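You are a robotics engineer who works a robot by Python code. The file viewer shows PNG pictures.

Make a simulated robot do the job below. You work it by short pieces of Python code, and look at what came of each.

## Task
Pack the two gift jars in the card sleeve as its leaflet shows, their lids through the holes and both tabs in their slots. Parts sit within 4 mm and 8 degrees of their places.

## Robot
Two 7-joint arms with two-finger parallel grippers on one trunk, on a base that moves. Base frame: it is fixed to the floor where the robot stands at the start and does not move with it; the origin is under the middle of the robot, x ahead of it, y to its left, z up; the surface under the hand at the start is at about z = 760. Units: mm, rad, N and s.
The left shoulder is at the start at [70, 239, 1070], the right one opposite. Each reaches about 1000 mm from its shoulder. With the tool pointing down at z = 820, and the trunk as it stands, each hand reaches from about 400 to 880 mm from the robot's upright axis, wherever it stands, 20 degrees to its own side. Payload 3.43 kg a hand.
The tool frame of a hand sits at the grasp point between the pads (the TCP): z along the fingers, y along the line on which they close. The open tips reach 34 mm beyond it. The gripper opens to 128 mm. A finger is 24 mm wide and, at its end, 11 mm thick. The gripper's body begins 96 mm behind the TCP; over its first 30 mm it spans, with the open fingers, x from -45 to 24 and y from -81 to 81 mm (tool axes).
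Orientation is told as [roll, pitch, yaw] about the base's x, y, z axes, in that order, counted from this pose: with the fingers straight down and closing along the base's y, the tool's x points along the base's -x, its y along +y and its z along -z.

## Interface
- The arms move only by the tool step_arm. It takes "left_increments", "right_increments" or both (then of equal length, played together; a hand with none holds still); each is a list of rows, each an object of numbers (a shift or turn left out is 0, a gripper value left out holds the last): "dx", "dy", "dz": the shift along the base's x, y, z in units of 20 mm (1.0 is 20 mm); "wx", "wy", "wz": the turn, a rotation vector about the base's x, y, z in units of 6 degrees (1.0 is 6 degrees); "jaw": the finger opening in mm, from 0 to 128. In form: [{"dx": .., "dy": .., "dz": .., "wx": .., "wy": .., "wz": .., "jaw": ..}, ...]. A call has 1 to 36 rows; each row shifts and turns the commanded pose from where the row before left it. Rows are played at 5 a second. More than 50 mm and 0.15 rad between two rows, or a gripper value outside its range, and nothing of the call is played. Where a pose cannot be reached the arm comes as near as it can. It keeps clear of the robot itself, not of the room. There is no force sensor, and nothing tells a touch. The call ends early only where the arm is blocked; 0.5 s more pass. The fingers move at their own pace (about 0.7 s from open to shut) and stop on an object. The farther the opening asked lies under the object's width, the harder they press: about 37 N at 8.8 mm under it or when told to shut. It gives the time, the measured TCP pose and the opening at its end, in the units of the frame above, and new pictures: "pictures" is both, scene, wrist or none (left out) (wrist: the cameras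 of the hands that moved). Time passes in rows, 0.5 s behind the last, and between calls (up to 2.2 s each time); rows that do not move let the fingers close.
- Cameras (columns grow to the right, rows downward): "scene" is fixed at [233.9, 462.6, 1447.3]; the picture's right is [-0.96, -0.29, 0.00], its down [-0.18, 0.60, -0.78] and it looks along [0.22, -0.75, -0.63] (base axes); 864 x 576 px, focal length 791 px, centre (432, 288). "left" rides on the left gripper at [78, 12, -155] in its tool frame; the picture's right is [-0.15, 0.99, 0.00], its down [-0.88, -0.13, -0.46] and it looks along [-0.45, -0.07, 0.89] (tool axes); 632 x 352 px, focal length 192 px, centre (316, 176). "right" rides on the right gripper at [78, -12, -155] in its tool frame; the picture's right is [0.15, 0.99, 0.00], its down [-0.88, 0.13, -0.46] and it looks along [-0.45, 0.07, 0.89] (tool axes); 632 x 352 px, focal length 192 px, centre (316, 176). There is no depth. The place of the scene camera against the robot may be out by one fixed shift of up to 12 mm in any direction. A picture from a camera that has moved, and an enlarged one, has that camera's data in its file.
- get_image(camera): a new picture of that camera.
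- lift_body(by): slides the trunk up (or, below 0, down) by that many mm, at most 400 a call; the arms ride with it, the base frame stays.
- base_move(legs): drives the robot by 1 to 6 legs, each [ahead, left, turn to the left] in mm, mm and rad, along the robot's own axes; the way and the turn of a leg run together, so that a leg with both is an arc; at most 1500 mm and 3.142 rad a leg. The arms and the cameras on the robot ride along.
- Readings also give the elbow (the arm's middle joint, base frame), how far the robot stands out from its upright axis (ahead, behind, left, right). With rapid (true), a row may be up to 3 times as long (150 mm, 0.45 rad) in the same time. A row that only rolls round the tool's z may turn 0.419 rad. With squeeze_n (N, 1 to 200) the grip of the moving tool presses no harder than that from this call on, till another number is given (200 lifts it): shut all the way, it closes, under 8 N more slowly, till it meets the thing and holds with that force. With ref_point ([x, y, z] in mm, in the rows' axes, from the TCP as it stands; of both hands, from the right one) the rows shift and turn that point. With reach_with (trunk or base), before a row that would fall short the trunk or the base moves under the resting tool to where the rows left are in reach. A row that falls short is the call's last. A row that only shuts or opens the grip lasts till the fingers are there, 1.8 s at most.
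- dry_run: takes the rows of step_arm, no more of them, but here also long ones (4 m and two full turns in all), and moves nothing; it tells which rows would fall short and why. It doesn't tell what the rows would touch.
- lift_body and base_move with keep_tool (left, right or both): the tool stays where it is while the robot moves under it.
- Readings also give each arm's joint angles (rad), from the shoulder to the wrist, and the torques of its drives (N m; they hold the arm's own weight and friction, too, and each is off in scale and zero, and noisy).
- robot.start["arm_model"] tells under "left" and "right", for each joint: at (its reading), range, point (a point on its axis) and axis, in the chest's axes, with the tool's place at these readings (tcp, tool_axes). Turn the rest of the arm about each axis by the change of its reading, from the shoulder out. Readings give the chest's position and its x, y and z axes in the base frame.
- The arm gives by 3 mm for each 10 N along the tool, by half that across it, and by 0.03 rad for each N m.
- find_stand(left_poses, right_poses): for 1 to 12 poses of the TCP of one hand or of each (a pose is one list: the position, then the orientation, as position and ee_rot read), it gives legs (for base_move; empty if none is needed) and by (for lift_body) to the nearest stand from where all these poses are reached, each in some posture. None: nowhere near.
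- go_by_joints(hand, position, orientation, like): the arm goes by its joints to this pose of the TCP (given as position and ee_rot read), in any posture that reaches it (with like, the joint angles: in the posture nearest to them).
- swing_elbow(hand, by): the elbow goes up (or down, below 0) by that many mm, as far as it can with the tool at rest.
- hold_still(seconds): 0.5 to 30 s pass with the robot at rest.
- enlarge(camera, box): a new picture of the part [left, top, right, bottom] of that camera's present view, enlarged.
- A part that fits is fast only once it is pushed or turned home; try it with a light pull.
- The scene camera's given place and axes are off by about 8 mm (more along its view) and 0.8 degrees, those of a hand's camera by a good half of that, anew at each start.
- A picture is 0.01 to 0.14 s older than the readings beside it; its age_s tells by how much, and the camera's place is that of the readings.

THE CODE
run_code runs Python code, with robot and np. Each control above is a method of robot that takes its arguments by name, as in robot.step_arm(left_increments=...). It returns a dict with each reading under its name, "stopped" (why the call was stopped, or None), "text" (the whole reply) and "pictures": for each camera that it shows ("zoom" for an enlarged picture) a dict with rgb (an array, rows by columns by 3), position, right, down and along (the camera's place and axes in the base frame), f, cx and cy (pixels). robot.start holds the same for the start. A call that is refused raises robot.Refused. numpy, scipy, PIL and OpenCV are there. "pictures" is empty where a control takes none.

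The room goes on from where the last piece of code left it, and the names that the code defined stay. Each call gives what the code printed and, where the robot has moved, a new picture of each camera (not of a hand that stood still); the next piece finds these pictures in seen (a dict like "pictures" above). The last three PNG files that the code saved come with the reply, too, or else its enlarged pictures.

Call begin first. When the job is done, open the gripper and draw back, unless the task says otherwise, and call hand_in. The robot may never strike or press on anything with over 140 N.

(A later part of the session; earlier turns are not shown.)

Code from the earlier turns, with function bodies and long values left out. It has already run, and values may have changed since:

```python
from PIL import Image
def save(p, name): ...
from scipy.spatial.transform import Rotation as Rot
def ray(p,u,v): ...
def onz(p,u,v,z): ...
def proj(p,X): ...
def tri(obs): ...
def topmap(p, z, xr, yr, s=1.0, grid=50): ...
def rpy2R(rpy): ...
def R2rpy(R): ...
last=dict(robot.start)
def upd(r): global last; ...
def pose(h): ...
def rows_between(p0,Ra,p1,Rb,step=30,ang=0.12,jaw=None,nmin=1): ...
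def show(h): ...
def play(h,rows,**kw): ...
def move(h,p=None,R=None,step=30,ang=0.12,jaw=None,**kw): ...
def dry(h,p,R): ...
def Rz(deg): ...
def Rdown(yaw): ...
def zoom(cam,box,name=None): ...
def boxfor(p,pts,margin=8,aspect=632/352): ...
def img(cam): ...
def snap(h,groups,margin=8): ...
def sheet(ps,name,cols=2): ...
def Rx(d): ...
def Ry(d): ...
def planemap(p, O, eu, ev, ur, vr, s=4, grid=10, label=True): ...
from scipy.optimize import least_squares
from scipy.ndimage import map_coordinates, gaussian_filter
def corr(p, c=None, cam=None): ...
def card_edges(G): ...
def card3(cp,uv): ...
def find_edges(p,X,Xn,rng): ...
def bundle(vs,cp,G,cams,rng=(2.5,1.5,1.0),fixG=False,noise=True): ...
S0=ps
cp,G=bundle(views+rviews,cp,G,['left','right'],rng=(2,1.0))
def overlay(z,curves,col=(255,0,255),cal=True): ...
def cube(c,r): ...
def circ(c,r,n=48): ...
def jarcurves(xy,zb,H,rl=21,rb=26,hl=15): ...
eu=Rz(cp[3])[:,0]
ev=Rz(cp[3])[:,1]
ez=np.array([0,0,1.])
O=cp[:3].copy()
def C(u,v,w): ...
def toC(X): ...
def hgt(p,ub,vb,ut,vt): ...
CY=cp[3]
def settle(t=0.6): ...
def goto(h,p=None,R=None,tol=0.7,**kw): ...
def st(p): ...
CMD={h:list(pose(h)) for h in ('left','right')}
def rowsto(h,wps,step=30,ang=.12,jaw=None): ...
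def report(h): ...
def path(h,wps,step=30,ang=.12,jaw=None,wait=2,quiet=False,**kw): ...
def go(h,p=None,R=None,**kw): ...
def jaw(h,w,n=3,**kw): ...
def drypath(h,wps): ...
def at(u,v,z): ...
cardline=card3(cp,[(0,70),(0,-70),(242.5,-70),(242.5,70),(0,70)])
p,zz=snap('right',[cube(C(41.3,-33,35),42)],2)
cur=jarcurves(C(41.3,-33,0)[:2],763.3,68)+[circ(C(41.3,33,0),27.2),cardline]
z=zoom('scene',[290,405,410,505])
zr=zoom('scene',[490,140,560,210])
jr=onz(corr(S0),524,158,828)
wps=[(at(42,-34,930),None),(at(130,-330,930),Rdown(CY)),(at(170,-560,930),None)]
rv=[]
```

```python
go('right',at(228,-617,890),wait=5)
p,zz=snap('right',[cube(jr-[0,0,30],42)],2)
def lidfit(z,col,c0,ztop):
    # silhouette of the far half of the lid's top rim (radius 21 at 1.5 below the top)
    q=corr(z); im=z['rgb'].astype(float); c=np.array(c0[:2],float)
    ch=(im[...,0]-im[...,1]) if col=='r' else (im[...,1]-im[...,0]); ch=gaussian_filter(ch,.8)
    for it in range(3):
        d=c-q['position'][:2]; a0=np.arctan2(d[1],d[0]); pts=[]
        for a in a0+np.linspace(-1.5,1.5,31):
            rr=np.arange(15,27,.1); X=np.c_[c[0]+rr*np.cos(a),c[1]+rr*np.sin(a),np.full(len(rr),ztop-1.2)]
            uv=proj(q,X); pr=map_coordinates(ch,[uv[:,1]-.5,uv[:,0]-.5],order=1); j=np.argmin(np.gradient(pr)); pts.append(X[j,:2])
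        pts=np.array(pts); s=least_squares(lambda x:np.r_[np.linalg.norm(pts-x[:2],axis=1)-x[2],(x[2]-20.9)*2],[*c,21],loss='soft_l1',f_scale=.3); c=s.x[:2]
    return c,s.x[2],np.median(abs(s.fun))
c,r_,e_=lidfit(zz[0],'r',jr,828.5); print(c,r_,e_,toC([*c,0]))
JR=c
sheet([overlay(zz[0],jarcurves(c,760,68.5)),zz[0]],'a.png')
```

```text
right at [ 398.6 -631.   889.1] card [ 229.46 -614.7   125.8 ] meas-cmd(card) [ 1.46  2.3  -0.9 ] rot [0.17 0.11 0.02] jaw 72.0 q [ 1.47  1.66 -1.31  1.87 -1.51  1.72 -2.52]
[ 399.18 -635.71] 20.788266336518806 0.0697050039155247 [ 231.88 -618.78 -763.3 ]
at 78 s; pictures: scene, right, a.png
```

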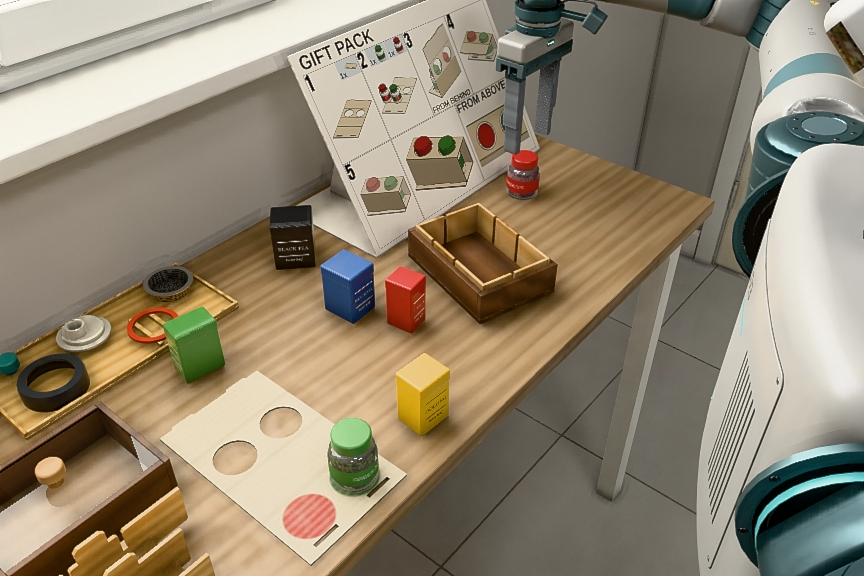

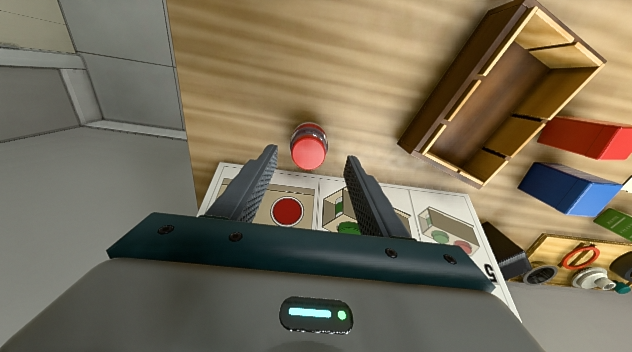

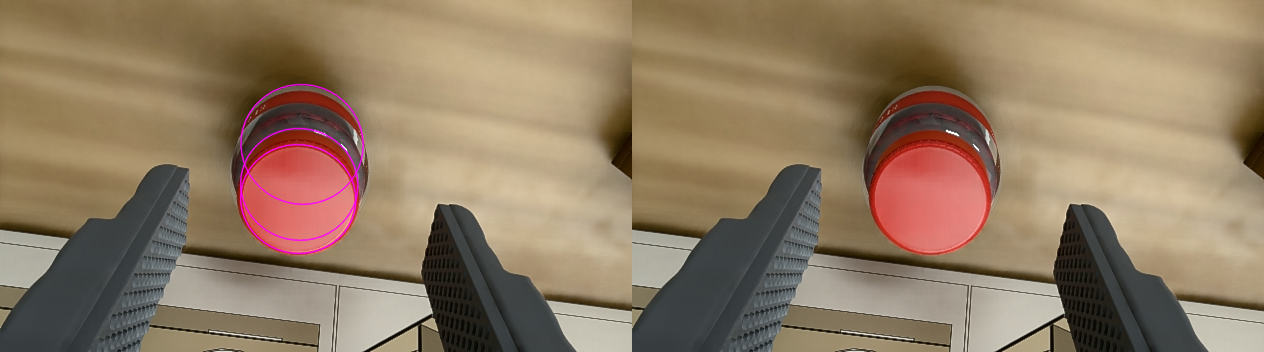

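```python
tg=np.array([JR[0],JR[1],803.])-1.0*eu-1.6*ev
path('right',[(tg+[0,0,70],None),(tg,None)],step=12,wait=3)
jaw('right',0,n=8,squeeze_n=30); settle(1.0); report('right')
graspR=pose('right')
box=[240,110,390,215]
a=zoom('right',box)
go('right',tg+[0,0,15],step=5,wait=3); b=zoom('right',box)
go('right',tg+[0,0,60],step=10,wait=3); c=zoom('right',box)
settle(1.0); d=zoom('right',box)
sheet([a,b,c,d],'a.png')
```

```text
right at [ 398.1 -635.2  801.6] card [ 230.68 -618.75   38.3 ] meas-cmd(card) [-0.2   1.64 -1.4 ] rot [0.12 0.13 0.02] jaw 72.0 q [ 1.34  1.67 -1.43  1.86 -1.57  1.47 -2.53]
right at [ 398.2 -635.1  801.5] card [ 230.74 -618.61   38.2 ] meas-cmd(card) [-0.15  1.77 -1.5 ] rot [0.22 0.22 0.02] jaw 50.5 q [ 1.34  1.67 -1.43  1.86 -1.57  1.48 -2.53]
right at [ 398.2 -635.1  801.5] card [ 230.74 -618.61   38.2 ] meas-cmd(card) [-0.15  1.77 -1.5 ] rot [0.22 0.22 0.02] jaw 50.5 q [ 1.34  1.67 -1.43  1.86 -1.57  1.48 -2.53]
right at [ 397.3 -635.8  813.6] card [ 230.19 -619.62   50.3 ] meas-cmd(card) [-0.69  0.77 -4.4 ] rot [0.22 0.22 0.02] jaw 50.5 q [ 1.35  1.67 -1.4   1.87 -1.56  1.51 -2.53]
right at [ 398.1 -635.7  860.4] card [ 230.88 -619.2    97.1 ] meas-cmd(card) [ 0.    1.18 -2.6 ] rot [0.22 0.22 0.02] jaw 50.5 q [ 1.38  1.67 -1.31  1.86 -1.53  1.64 -2.54]
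at 88 s; pictures: scene, right, a.png
```

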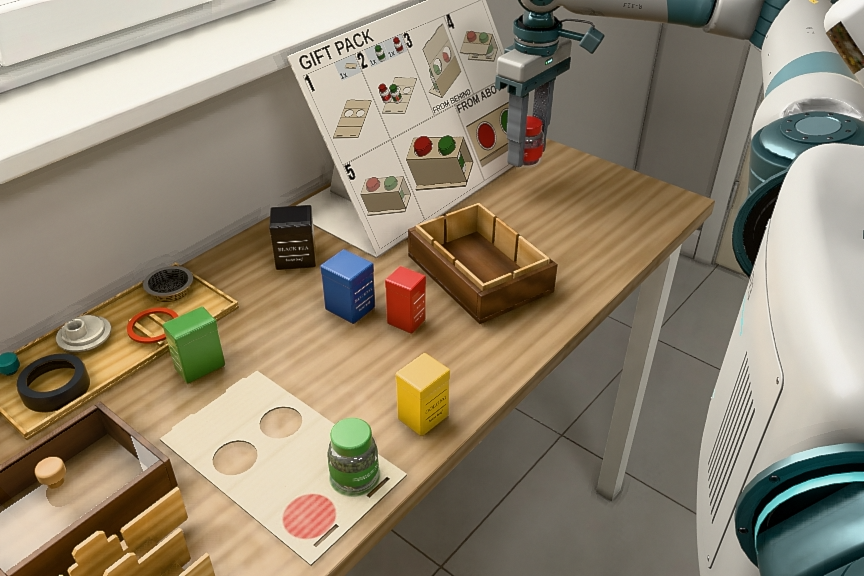

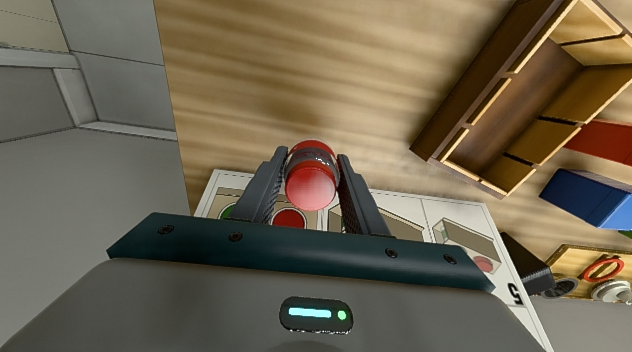

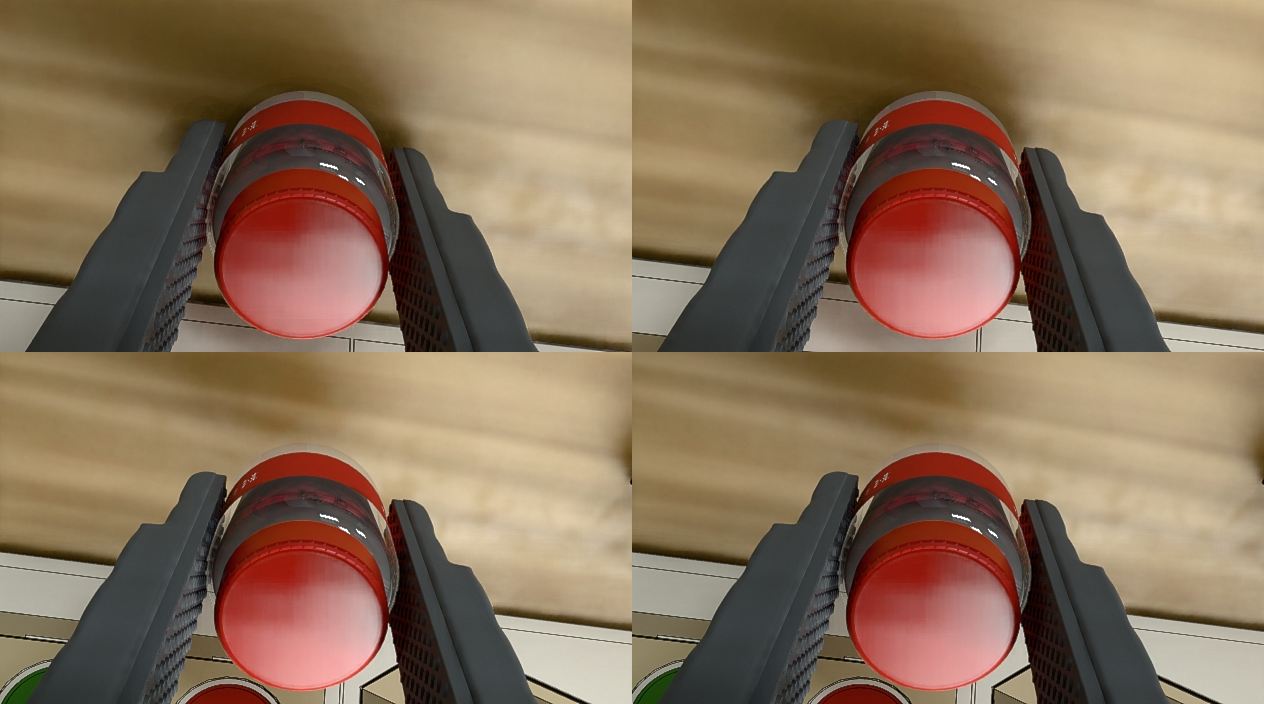

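```python
wps=[(at(215,-620,920),None),(at(130,-400,920),Rdown(CY-45)),(at(60,-150,920),Rdown(CY-90)),(at(41.3,33,920),None)]
if drypath('right',wps):
    path('right',wps,step=28,wait=3)
    go('right',at(41.3,33,850),step=15,wait=2)
    go('right',at(41.3,33,815),step=8,wait=5)
    p,zz=snap('right',[cube(C(41.3,33,35),50)],2)
    tcp=pose('right')[0]; 
    c,r_,e_=lidfit(zz[0],'r',tcp,tcp[2]-41.5+68.5); print(toC([*c,0]),r_,e_)
    cur=jarcurves(c,tcp[2]-41.5,68.5)+[circ(C(41.3,33,0),27.2),cardline]
    z=zoom('scene',[250,430,400,560]); z['hand']='scene'
    sheet([overlay(zz[0],cur),zz[0]],'a.png'); sheet([overlay(z,cur),z],'b.png')
```

```text
4 every row is in reach
right at [484.7  40.4 918.3] card [ 39.29  34.94 155.  ] meas-cmd(card) [-2.01  1.94 -1.7 ] rot [ 0.04 -0.2   0.06] jaw 50.5 q [ 1.69  0.21 -1.46  1.9  -1.42  1.66  0.54]
right at [483.7  38.1 847.6] card [39.3  32.43 84.3 ] meas-cmd(card) [-2.   -0.57 -2.4 ] rot [-0.07 -0.16  0.06] jaw 50.5 q [ 1.59  0.22 -1.54  1.94 -1.55  1.6   0.55]
right at [483.6  38.3 813.3] card [39.13 32.58 50.  ] meas-cmd(card) [-2.17 -0.42 -1.7 ] rot [-0.07 -0.16  0.06] jaw 50.5 q [ 1.54  0.22 -1.58  1.93 -1.61  1.57  0.55]
[  40.45   29.68 -763.3 ] 20.25961374303157 0.11865292632970892
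at 99 s; pictures: scene, right, a.png, b.png
```

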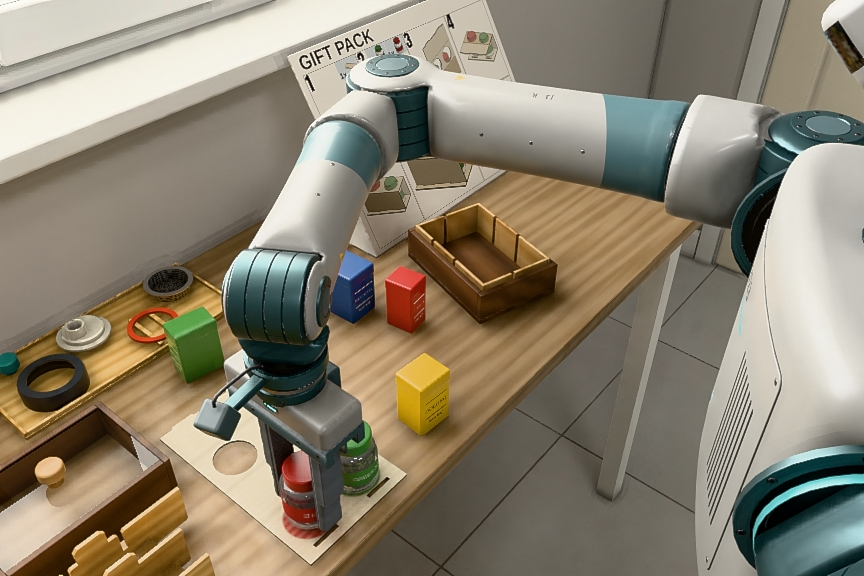

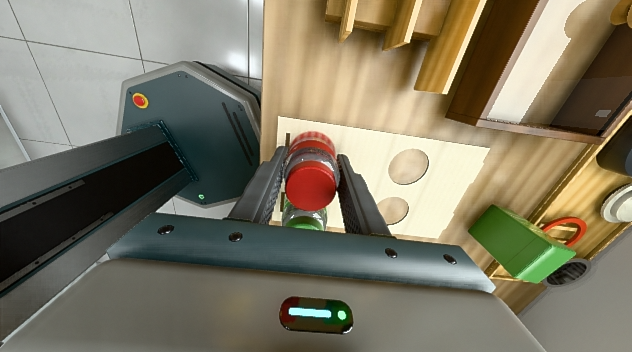

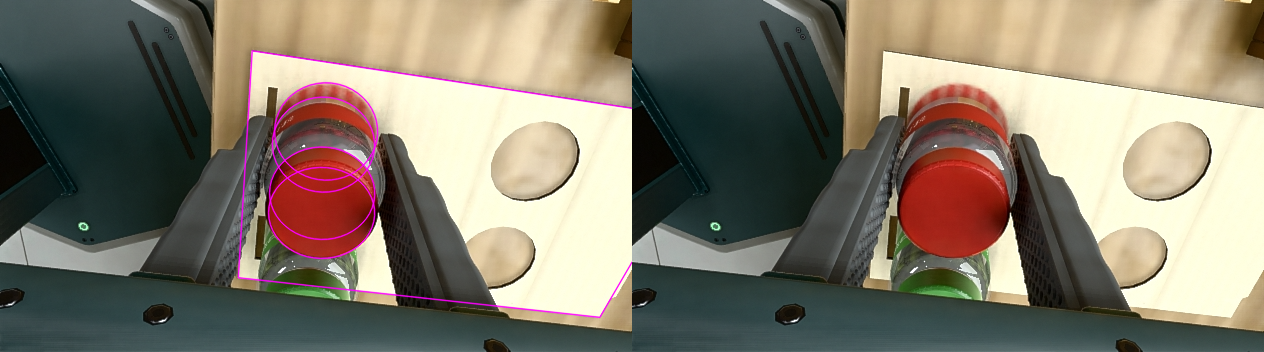

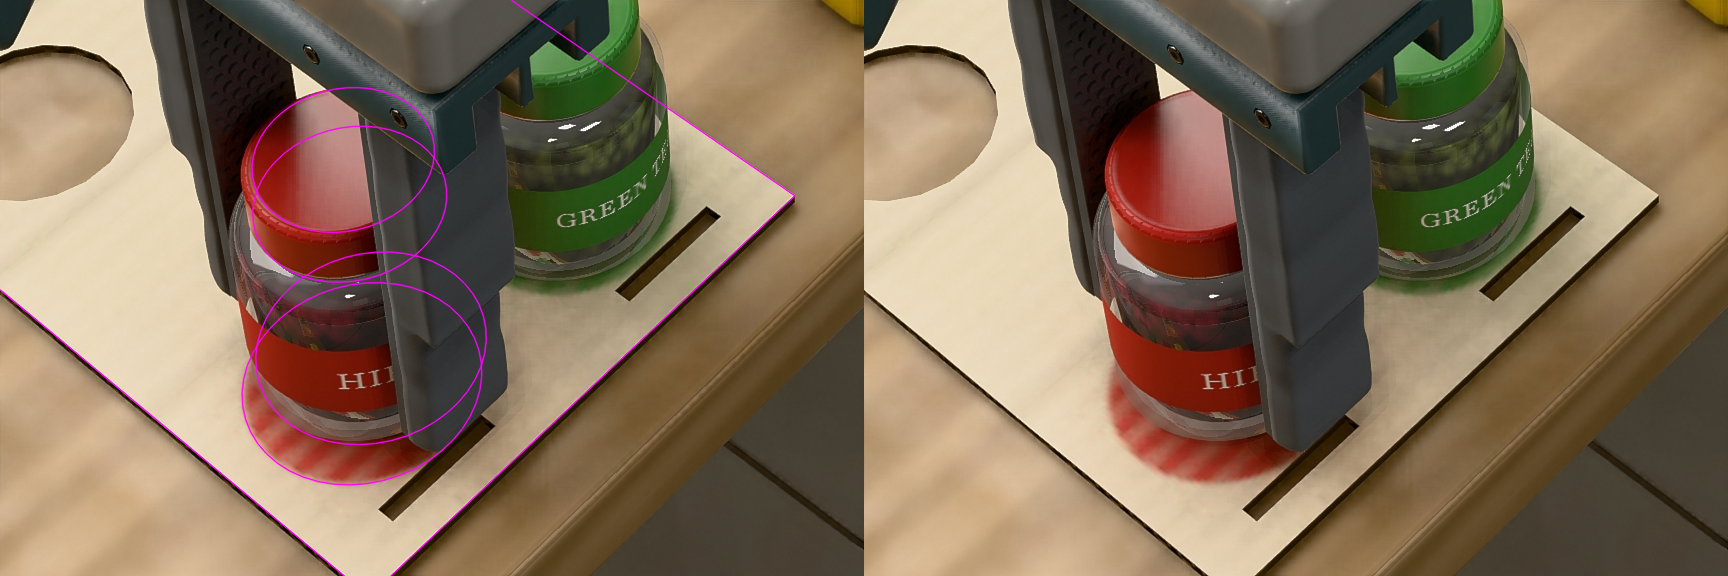

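```python
path('right',[(at(42.1,35,815),None),(at(42.1,35,805.8),None)],step=2,wait=4)
jaw('right',72,n=5)
go('right',at(41.5,35,875),step=14,wait=2)
go('right',at(41.5,0,890),jaw=128,wait=5)
p,zz=snap('right',[cube(C(41.3,0,35),60)],2)
for col,v in (('r',33),('g',-33)):
    c,r_,e_=lidfit(zz[0],col,C(41.3,v,0),763.3+68.5); print(col,toC([*c,0]),r_,e_)
cur=jarcurves(C(41.3,33,0)[:2],763.3,68.5)+jarcurves(C(41.3,-33,0)[:2],763.3,68.5)+[cardline]
z=zoom('scene',[250,410,420,570]); z['hand']='scene'
sheet([overlay(zz[0],cur),zz[0]],'a.png'); sheet([overlay(z,cur),z],'b.png')
```

```text
right at [486.4  40.4 805.1] card [40.85 35.62 41.8 ] meas-cmd(card) [-1.25  0.62 -0.7 ] rot [-0.07 -0.16  0.06] jaw 50.5 q [ 1.53  0.22 -1.58  1.92 -1.62  1.56  0.55]
right at [486.6  39.9 805.2] card [41.24 35.24 41.9 ] meas-cmd(card) [-0.86  0.24 -0.6 ] rot [-0.07 -0.16  0.06] jaw 71.6 q [ 1.53  0.22 -1.58  1.92 -1.62  1.56  0.55]
right at [484.4  39.3 874.2] card [ 39.46  33.81 110.9 ] meas-cmd(card) [-2.04 -1.19 -0.8 ] rot [-0.07 -0.16  0.06] jaw 71.6 q [ 1.63  0.22 -1.52  1.92 -1.5   1.61  0.55]
right at [471.3   8.8 888.3] card [ 39.68   0.62 125.  ] meas-cmd(card) [-1.82  0.62 -1.7 ] rot [-0.28 -0.07  0.18] jaw 128.0 q [ 1.65  0.29 -1.5   2.01 -1.47  1.62  0.57]
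r [  41.76   33.06 -763.3 ] 20.7814588275926 0.10397948844546967
g [  41.93  -32.55 -763.3 ] 20.794485304259258 0.08127183793949833
at 106 s; pictures: scene, right, a.png, b.png
```

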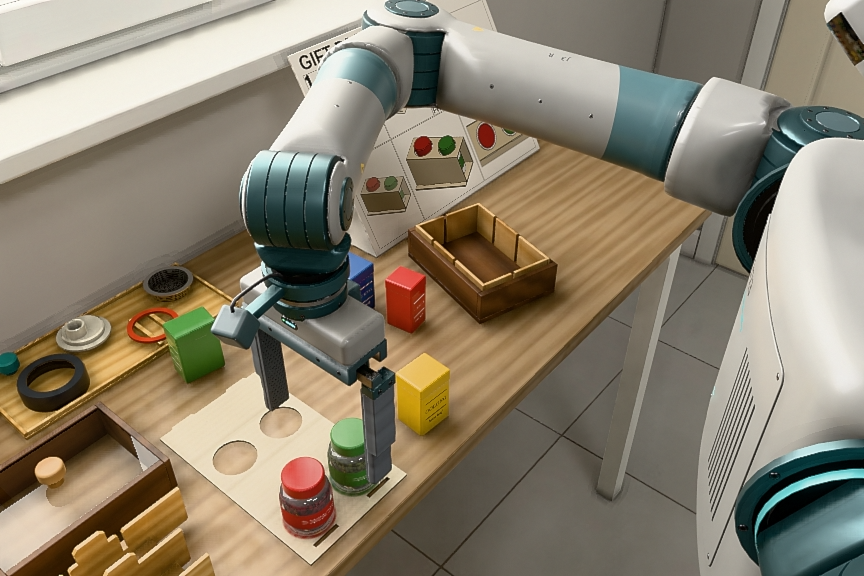

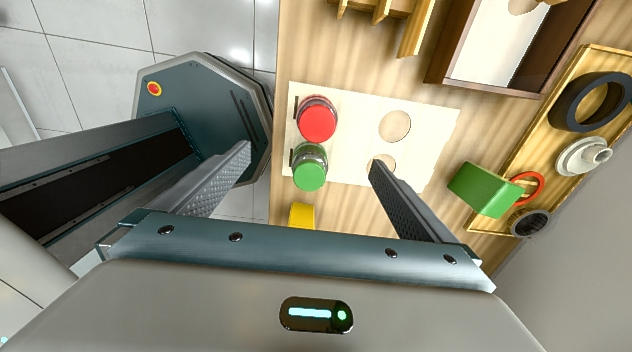

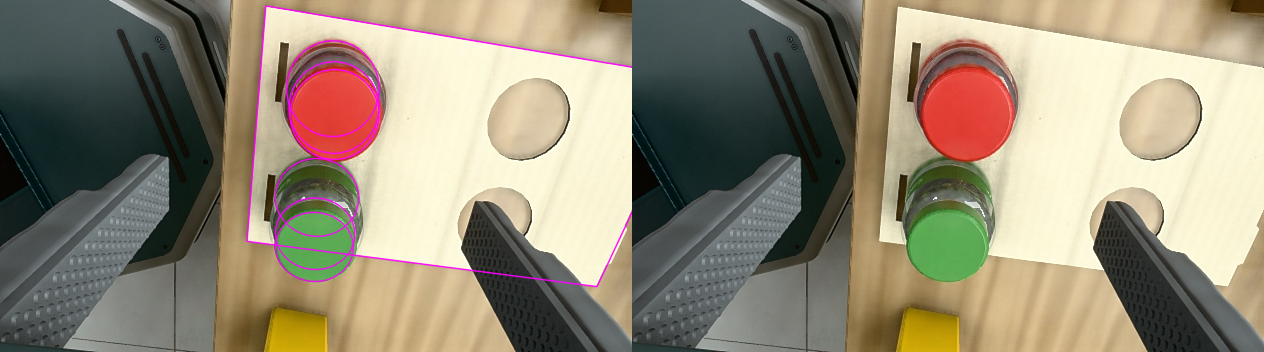

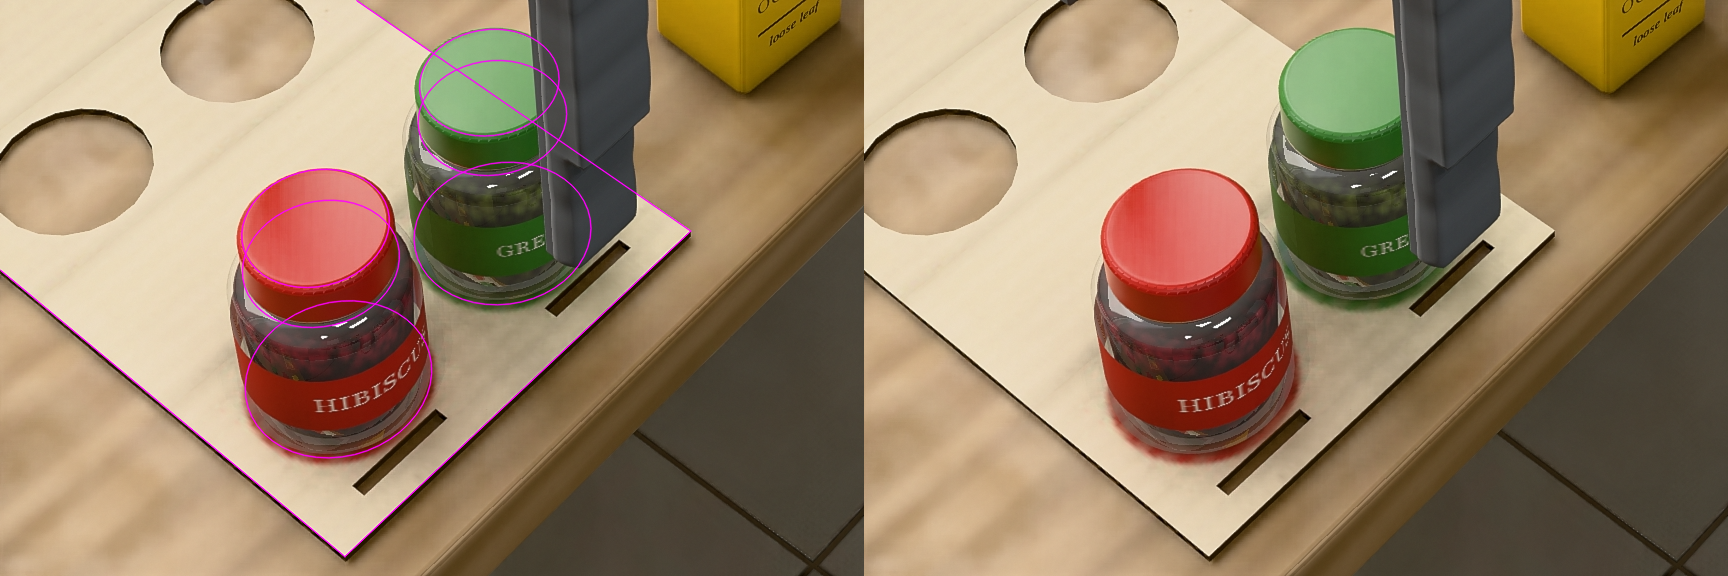

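```python
LB,LT,LF,U1,TH=57.0,59.5,55.0,71.0,3.0
def frames(a1,a2,a3):
    # absolute panel angles (deg); gives (origin, dir, inner normal) in the card's (u,w) plane, mid-plane
    P=np.array([U1,-TH/2]); out=[(np.array([0,-TH/2]),np.array([1.,0]),np.array([0,1.]))]
    for a,L in ((a1,LB),(a2,LT),(a3,LF)):
        d=np.array([np.cos(np.radians(a)),np.sin(np.radians(a))]); out.append((P,d,np.array([-d[1],d[0]]))); P=P+L*d
    return out
def PP(fr,k,s,v,n=0.):
    o,d,nn=fr[k]; s=np.asarray(s,float); q=o+s[...,None]*d+n*nn
    return O+q[...,0:1]*eu+np.asarray(v,float)[...,None]*ev+q[...,1:2]*ez
FRONT=np.array([(0,70),(55,70),(55,53),(58,51),(58,25),(55,23),(55,-23),(55,-23),(58,-25),(58,-51),(55,-53),(55,-70),(0,-70),(0,70)],float)
def cardcurves(a1,a2,a3,n=1.5):
    fr=frames(a1,a2,a3); cs=[]
    for k,L in ((0,U1),(1,LB),(2,LT)): cs.append(PP(fr,k,[0,L,L,0,0],[70,70,-70,-70,70],1.5 if k==0 else n))
    cs.append(PP(fr,3,FRONT[:,0],FRONT[:,1],n)); a=np.linspace(0,2*np.pi,40)
    for s in (1,-1):
        cs.append(PP(fr,2,29.75+24.1*np.cos(a),s*33+24.1*np.sin(a),n))
        cs.append(PP(fr,0,[9.5,14.1,14.1,9.5,9.5],s*np.array([22.1,22.1,53.9,53.9,22.1]),1.5))
    return cs
def sz(box): z=zoom('scene',box); z['hand']='scene'; return z
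go('right',at(159,0,880),Rdown(CY),jaw=46,wait=2)
go('right',at(159,0,815),step=14,wait=2)
go('right',at(159,0,801),step=4,wait=4)
z=sz([190,380,330,490]); p,zz=snap('right',[cube(C(157.8,0,0),35)],2)
sheet([overlay(zz[0],cardcurves(0,0,0)),z],'a.png'); print(last['right_joint torques'])
```

```text
right at [580.5 -39.4 879.5] card [159.04   0.22 116.2 ] meas-cmd(card) [ 0.04  0.22 -0.5 ] rot [0.11 0.26 0.02] jaw 46.4 q [ 1.59  0.37 -1.47  1.74 -1.53  1.68 -1.35]
right at [580.4 -38.5 813.5] card [158.59   1.    50.2 ] meas-cmd(card) [-0.41  1.   -1.5 ] rot [ 0.07  0.16 -0.1 ] jaw 46.4 q [ 1.5   0.37 -1.52  1.75 -1.63  1.61 -1.35]
right at [580.  -38.5 799.1] card [158.23   0.84  35.8 ] meas-cmd(card) [-0.77  0.84 -1.9 ] rot [ 0.07  0.16 -0.1 ] jaw 46.4 q [ 1.48  0.37 -1.53  1.75 -1.66  1.59 -1.35]
[27.46, 0.22, 12.47, 2.12, 0.05, -0.03, -0.17]
at 112 s; pictures: scene, right, a.png
```

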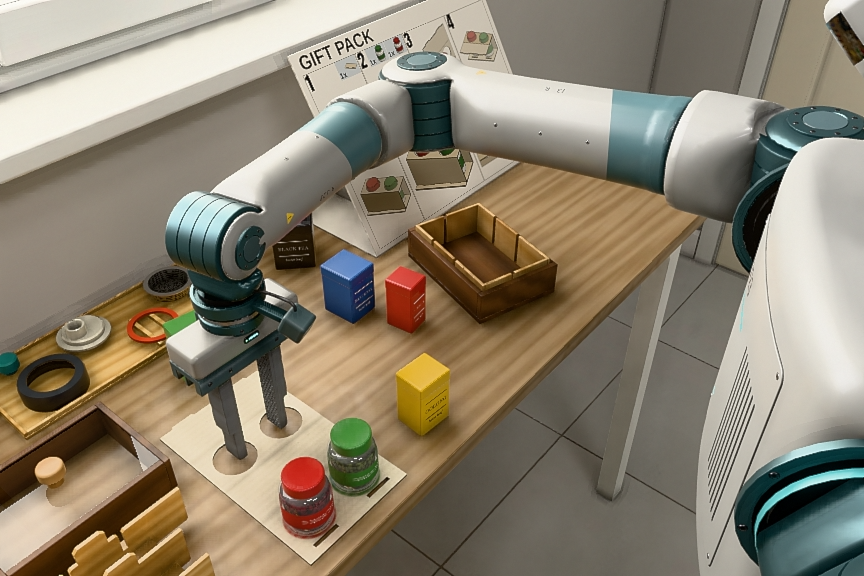

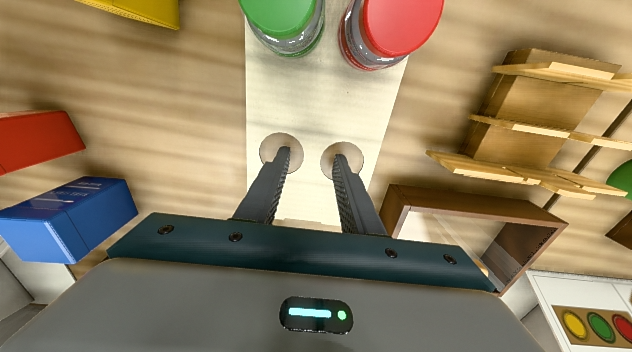

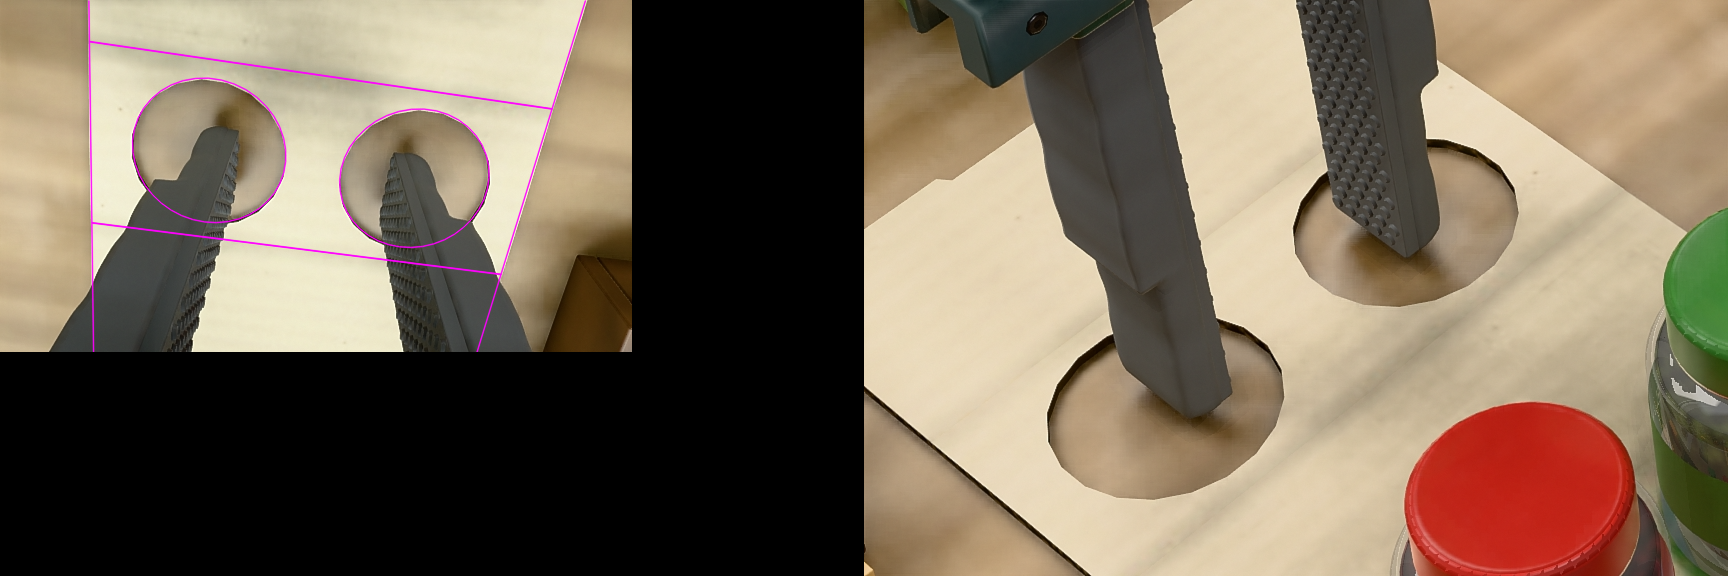

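```python
for zc in (799.5,798.5,797.5,796.5,795.5,794.5,793.5):
    go('right',at(158.6,-0.6,zc),wait=1,quiet=True); print(zc,toC(pose('right')[0]),pose('right')[0][2],last['right_joint torques'],last['chest position'][2])
z=sz([205,390,315,485]); p,zz=snap('right',[cube(C(157.8,0,0),35)],2)
sheet([overlay(zz[0],cardcurves(0,0,0)),z],'a.png')
```

```text
799.5 [158.59   1.    35.7 ] 799.0 [27.05, 0.83, 11.85, 1.53, -0.03, -0.09, -0.19] 1070.6
798.5 [157.99  -0.36  33.8 ] 797.1 [27.12, 0.72, 11.97, 2.07, -0.04, -0.1, -0.1] 1070.6
797.5 [158.08   0.67  32.4 ] 795.7 [27.14, 0.93, 12.31, 1.68, 0.01, -0.07, -0.17] 1070.6
796.5 [158.32  -2.61  31.4 ] 794.7 [26.95, 0.83, 12.14, 1.65, -0.01, -0.09, -0.17] 1070.6
795.5 [157.86  -1.07  31.2 ] 794.5 [27.16, 0.65, 12.16, 2.45, -0.02, -0.07, -0.1] 1070.6
794.5 [157.94  -1.25  30.7 ] 794.0 [26.86, 0.91, 12.05, 1.94, -0.1, -0.01, -0.16] 1070.6
793.5 [157.98  -1.34  30.7 ] 794.0 [25.96, 1.22, 11.24, 1.27, -0.21, 0.09, -0.17] 1070.6
at 116 s; pictures: scene, right, a.png
```

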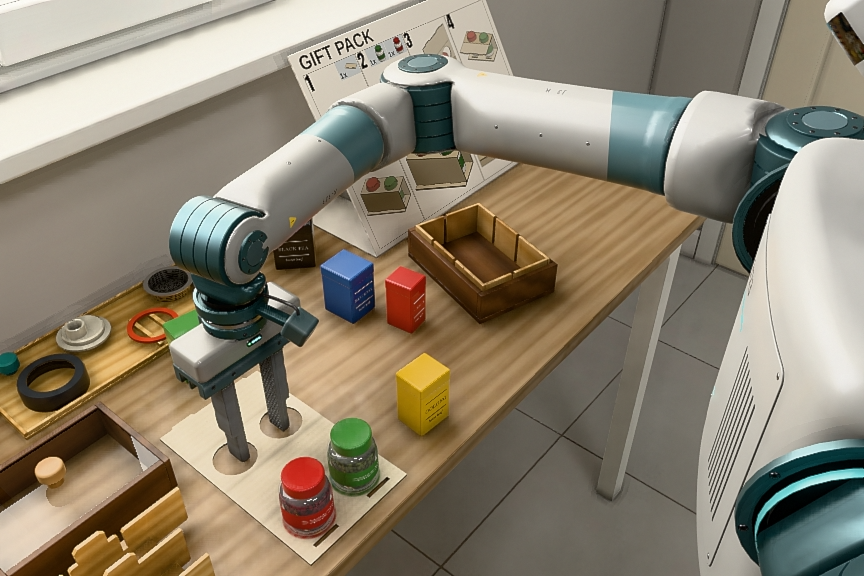

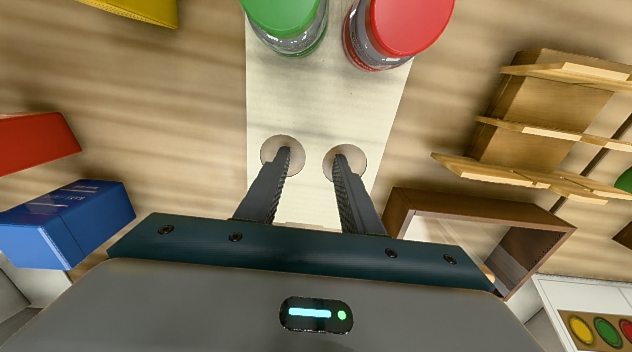

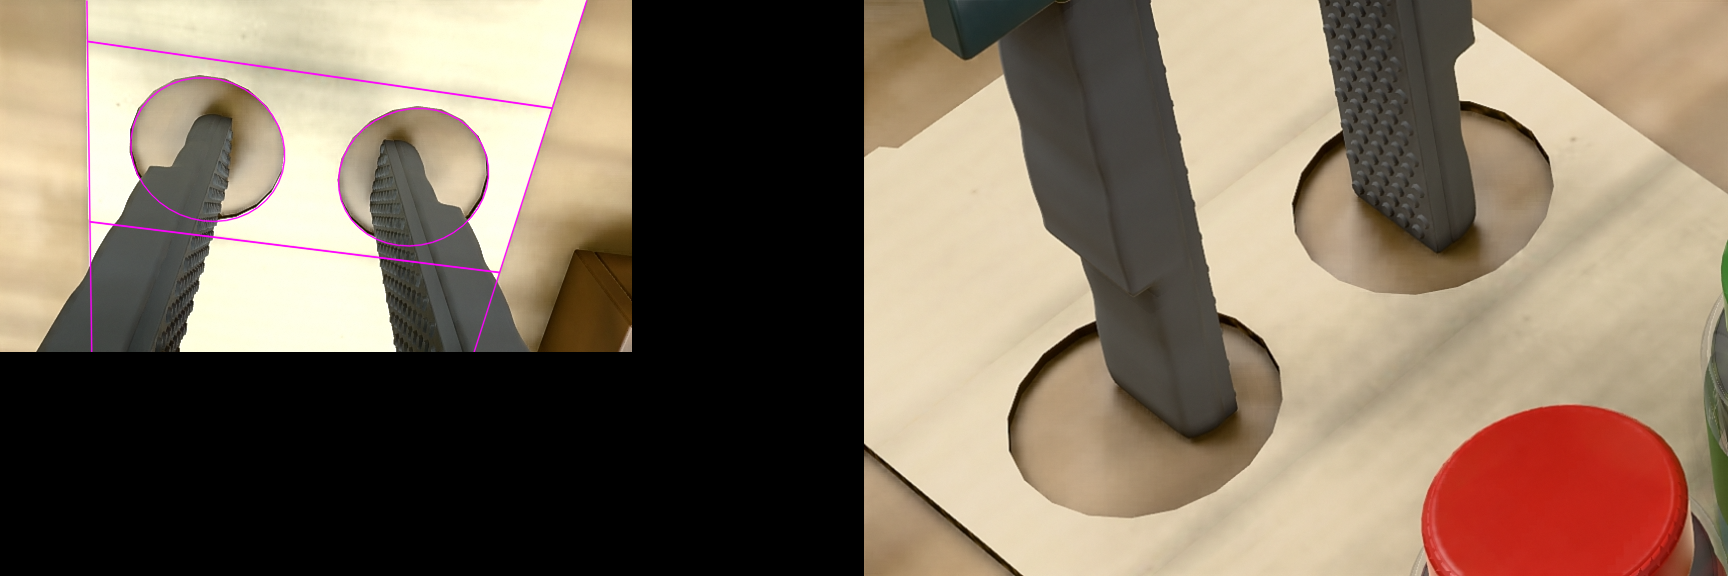

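```python
go('right',at(158.5,0.4,794.5),wait=2)
jaw('right',31,n=3,squeeze_n=12)
jaw('right',0,n=8,squeeze_n=12); settle(1.5); report('right')
z=sz([205,390,315,485]); p,zz=snap('right',[cube(C(157.8,0,0),35)],2)
sheet([overlay(zz[0],cardcurves(0,0,0)),overlay(z,cardcurves(0,0,0))],'a.png')
```

```text
right at [577.7 -39.8 794.1] card [156.64  -1.27  30.8 ] meas-cmd(card) [-1.86 -1.67 -0.4 ] rot [ 0.07  0.16 -0.1 ] jaw 46.4 q [ 1.47  0.37 -1.54  1.75 -1.66  1.58 -1.35]
right at [577.9 -40.1 794.3] card [156.94  -1.47  31.  ] meas-cmd(card) [-1.56 -1.87 -0.2 ] rot [-0.05  0.02 -0.04] jaw 30.7 q [ 1.47  0.37 -1.54  1.76 -1.67  1.58 -1.35]
right at [578.  -40.  794.3] card [156.99  -1.33  31.  ] meas-cmd(card) [-1.51 -1.73 -0.2 ] rot [-0.1   0.05 -0.27] jaw 24.3 q [ 1.47  0.37 -1.54  1.75 -1.67  1.58 -1.35]
right at [578.  -40.  794.3] card [156.99  -1.33  31.  ] meas-cmd(card) [-1.51 -1.73 -0.2 ] rot [-0.1   0.05 -0.27] jaw 24.3 q [ 1.47  0.37 -1.54  1.75 -1.67  1.58 -1.35]
at 122 s; pictures: scene, right, a.png
```

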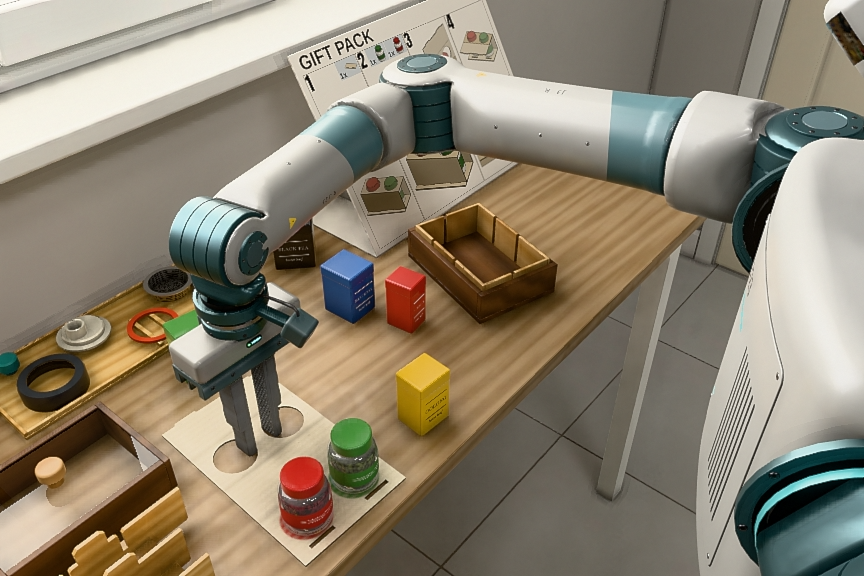

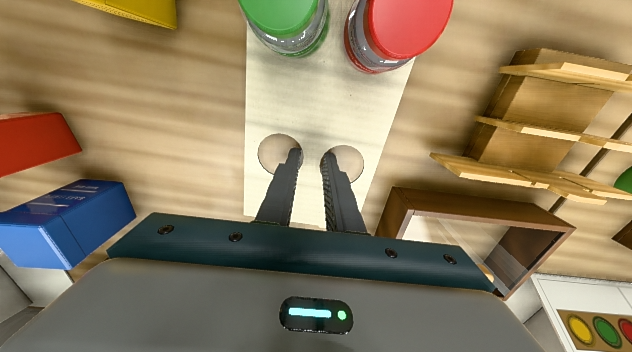

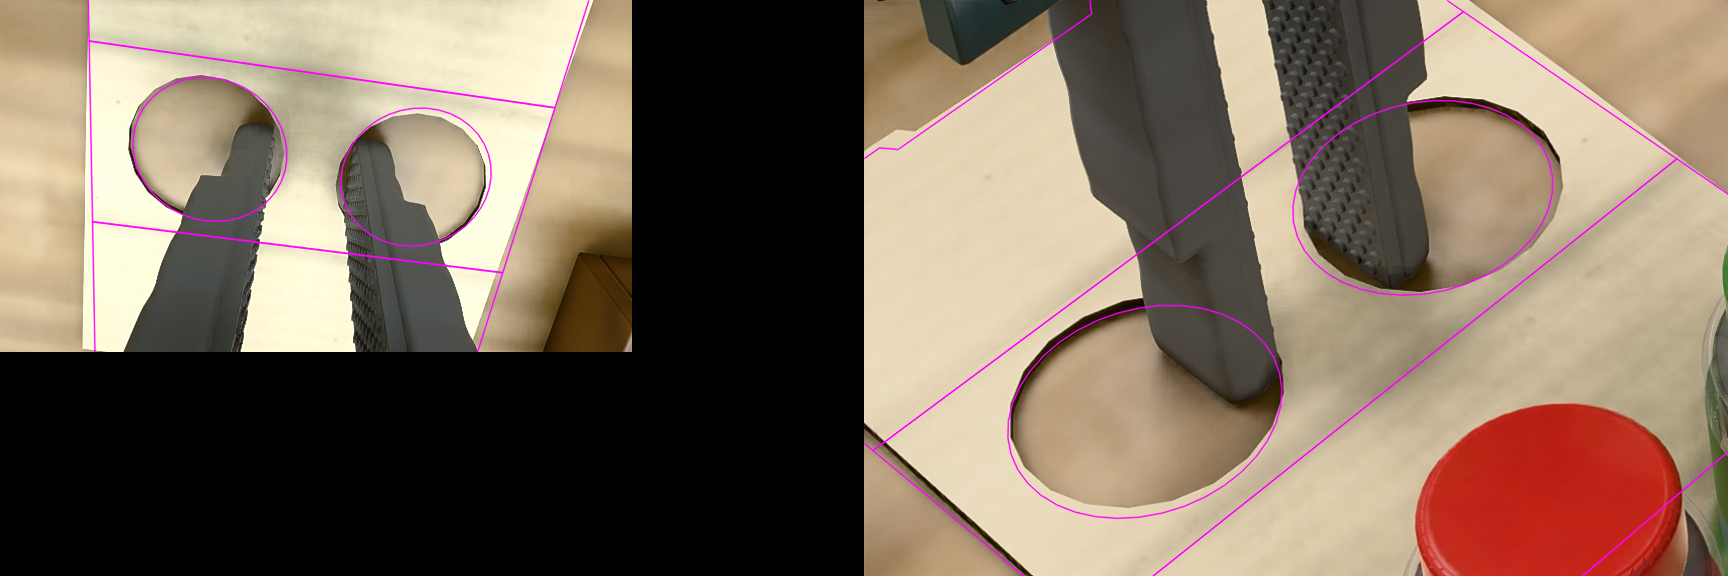

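```python
def setcard(c):
    global O,eu,ev,CY,cp,cardline
    cp=np.array([c[0],c[1],763.3,c[2],0,0]); O=cp[:3].copy(); CY=c[2]; eu=Rz(CY)[:,0]; ev=Rz(CY)[:,1]
def basepts(umax=70):
    pts=[];nr=[]
    for v in np.linspace(-67,67,28): pts.append((0,v));nr.append((-1,0))
    for u in np.arange(3,umax,3.):
        pts+= [(u,70.1),(u,-70.1)]; nr+=[(0,1),(0,-1)]
    for s in (1,-1):
        for v in np.arange(25,53,4): pts.append((9.5,s*v)); nr.append((1,0))
        pts+=[(11.8,s*22.1),(11.8,s*53.9)]; nr+=[(0,s),(0,-s)]
    return np.array(pts,float),np.array(nr,float)
def fitbase(zs,umax=70,rngs=(5,2.5,1.2),apply=True):
    c=np.array([cp[0],cp[1],cp[3]]); pts,nr=basepts(umax); tg=np.c_[-nr[:,1],nr[:,0]]
    full=lambda c:np.array([c[0],c[1],763.3,c[2]])
    qs=[corr(z) for z in zs]
    for rg in rngs:
        es=[find_edges(q,card3(full(c),pts),card3(full(c),pts+nr),rg) for q in qs]
        def f(c):
            out=[]
            for q,e in zip(qs,es):
                i=e[:,0].astype(int); a=proj(q,card3(full(c),pts)[i]); t=proj(q,card3(full(c),pts+tg)[i])-a; t/=np.linalg.norm(t,axis=1)[:,None]; d=e[:,1:]-a
                out.append(d[:,0]*t[:,1]-d[:,1]*t[:,0])
            return np.concatenate(out)
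        s=least_squares(f,c,loss='cauchy',f_scale=max(.7,rg*.7)); c=s.x
    print('base',c,'shift(card)',toC([c[0],c[1],763.3])[:2],'dyaw',round(c[2]-CY,2),'n',[len(e) for e in es],'med',round(float(np.median(abs(s.fun))),2))
    if apply:setcard(c)
    return c
SB=[150,330,440,570]
z=sz(SB); fitbase([z],240)
print(toC(pose('right')[0]))
cur=cardcurves(0,0,0)+jarcurves(C(41.3,33,0)[:2],763.3,68.5)[:1]+jarcurves(C(41.3,-33,0)[:2],763.3,68.5)[:1]
Image.fromarray(overlay(z,cur)).save('a.png')
```

```text
base [436.62  27.56 -25.67] shift(card) [0.39 3.91] dyaw -2.04 n [115] med 0.07
[156.69   0.34  31.  ]
at 122 s; pictures: a.png
```

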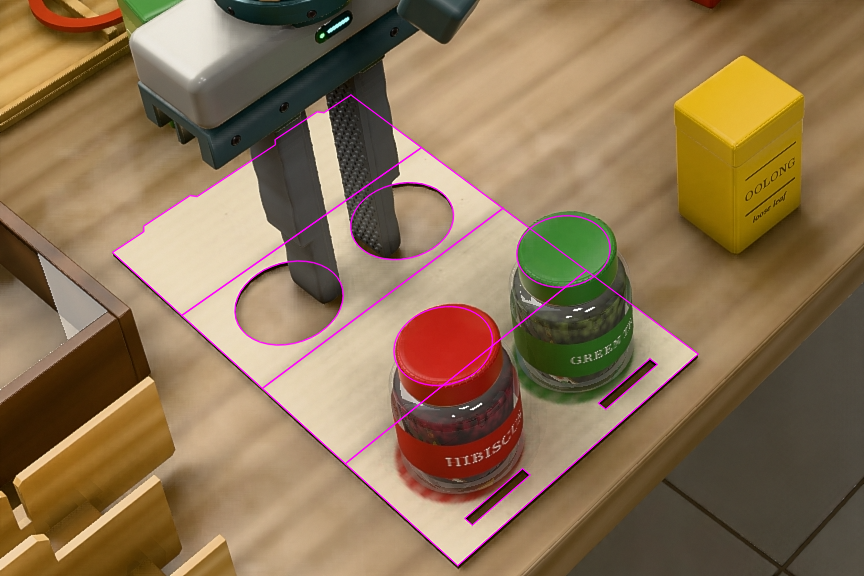

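```python
def Rfold(deg): return Rot.from_rotvec(-ev*np.radians(deg)).as_matrix()
def arc(p0,R_,piv,a0,a1,da=1.5):
    n=int(np.ceil(abs(a1-a0)/da)); return [(piv+Rfold(a)@(p0-piv),Rfold(a)@R_) for a in np.linspace(a0,a1,n+1)[1:]]
H1=C(71,0,-1.5); PIN=(CMD['right'][0].copy(),CMD['right'][1].copy())
path('right',arc(*PIN,H1,0,12,1.0),wait=3)
z=sz(SB); fitbase([z],65,apply=False)
lids=lambda: jarcurves(C(41.3,33,0)[:2],763.3,68.5)[:1]+jarcurves(C(41.3,-33,0)[:2],763.3,68.5)[:1]
sheet([overlay(z,cardcurves(12,12,12)+lids()),z],'a.png')
```

```text
right at [571.6 -35.  811.6] card [148.76   2.08  48.3 ] meas-cmd(card) [-0.67 -0.05 -0.3 ] rot [ 0.12  0.34 -0.26] jaw 24.3 q [ 1.53  0.34 -1.59  1.89 -1.81  1.64 -1.18]
base [434.74  28.62 -26.49] shift(card) [-2.16  0.14] dyaw -0.83 n [26] med 0.05
at 125 s; pictures: scene, right, a.png
```

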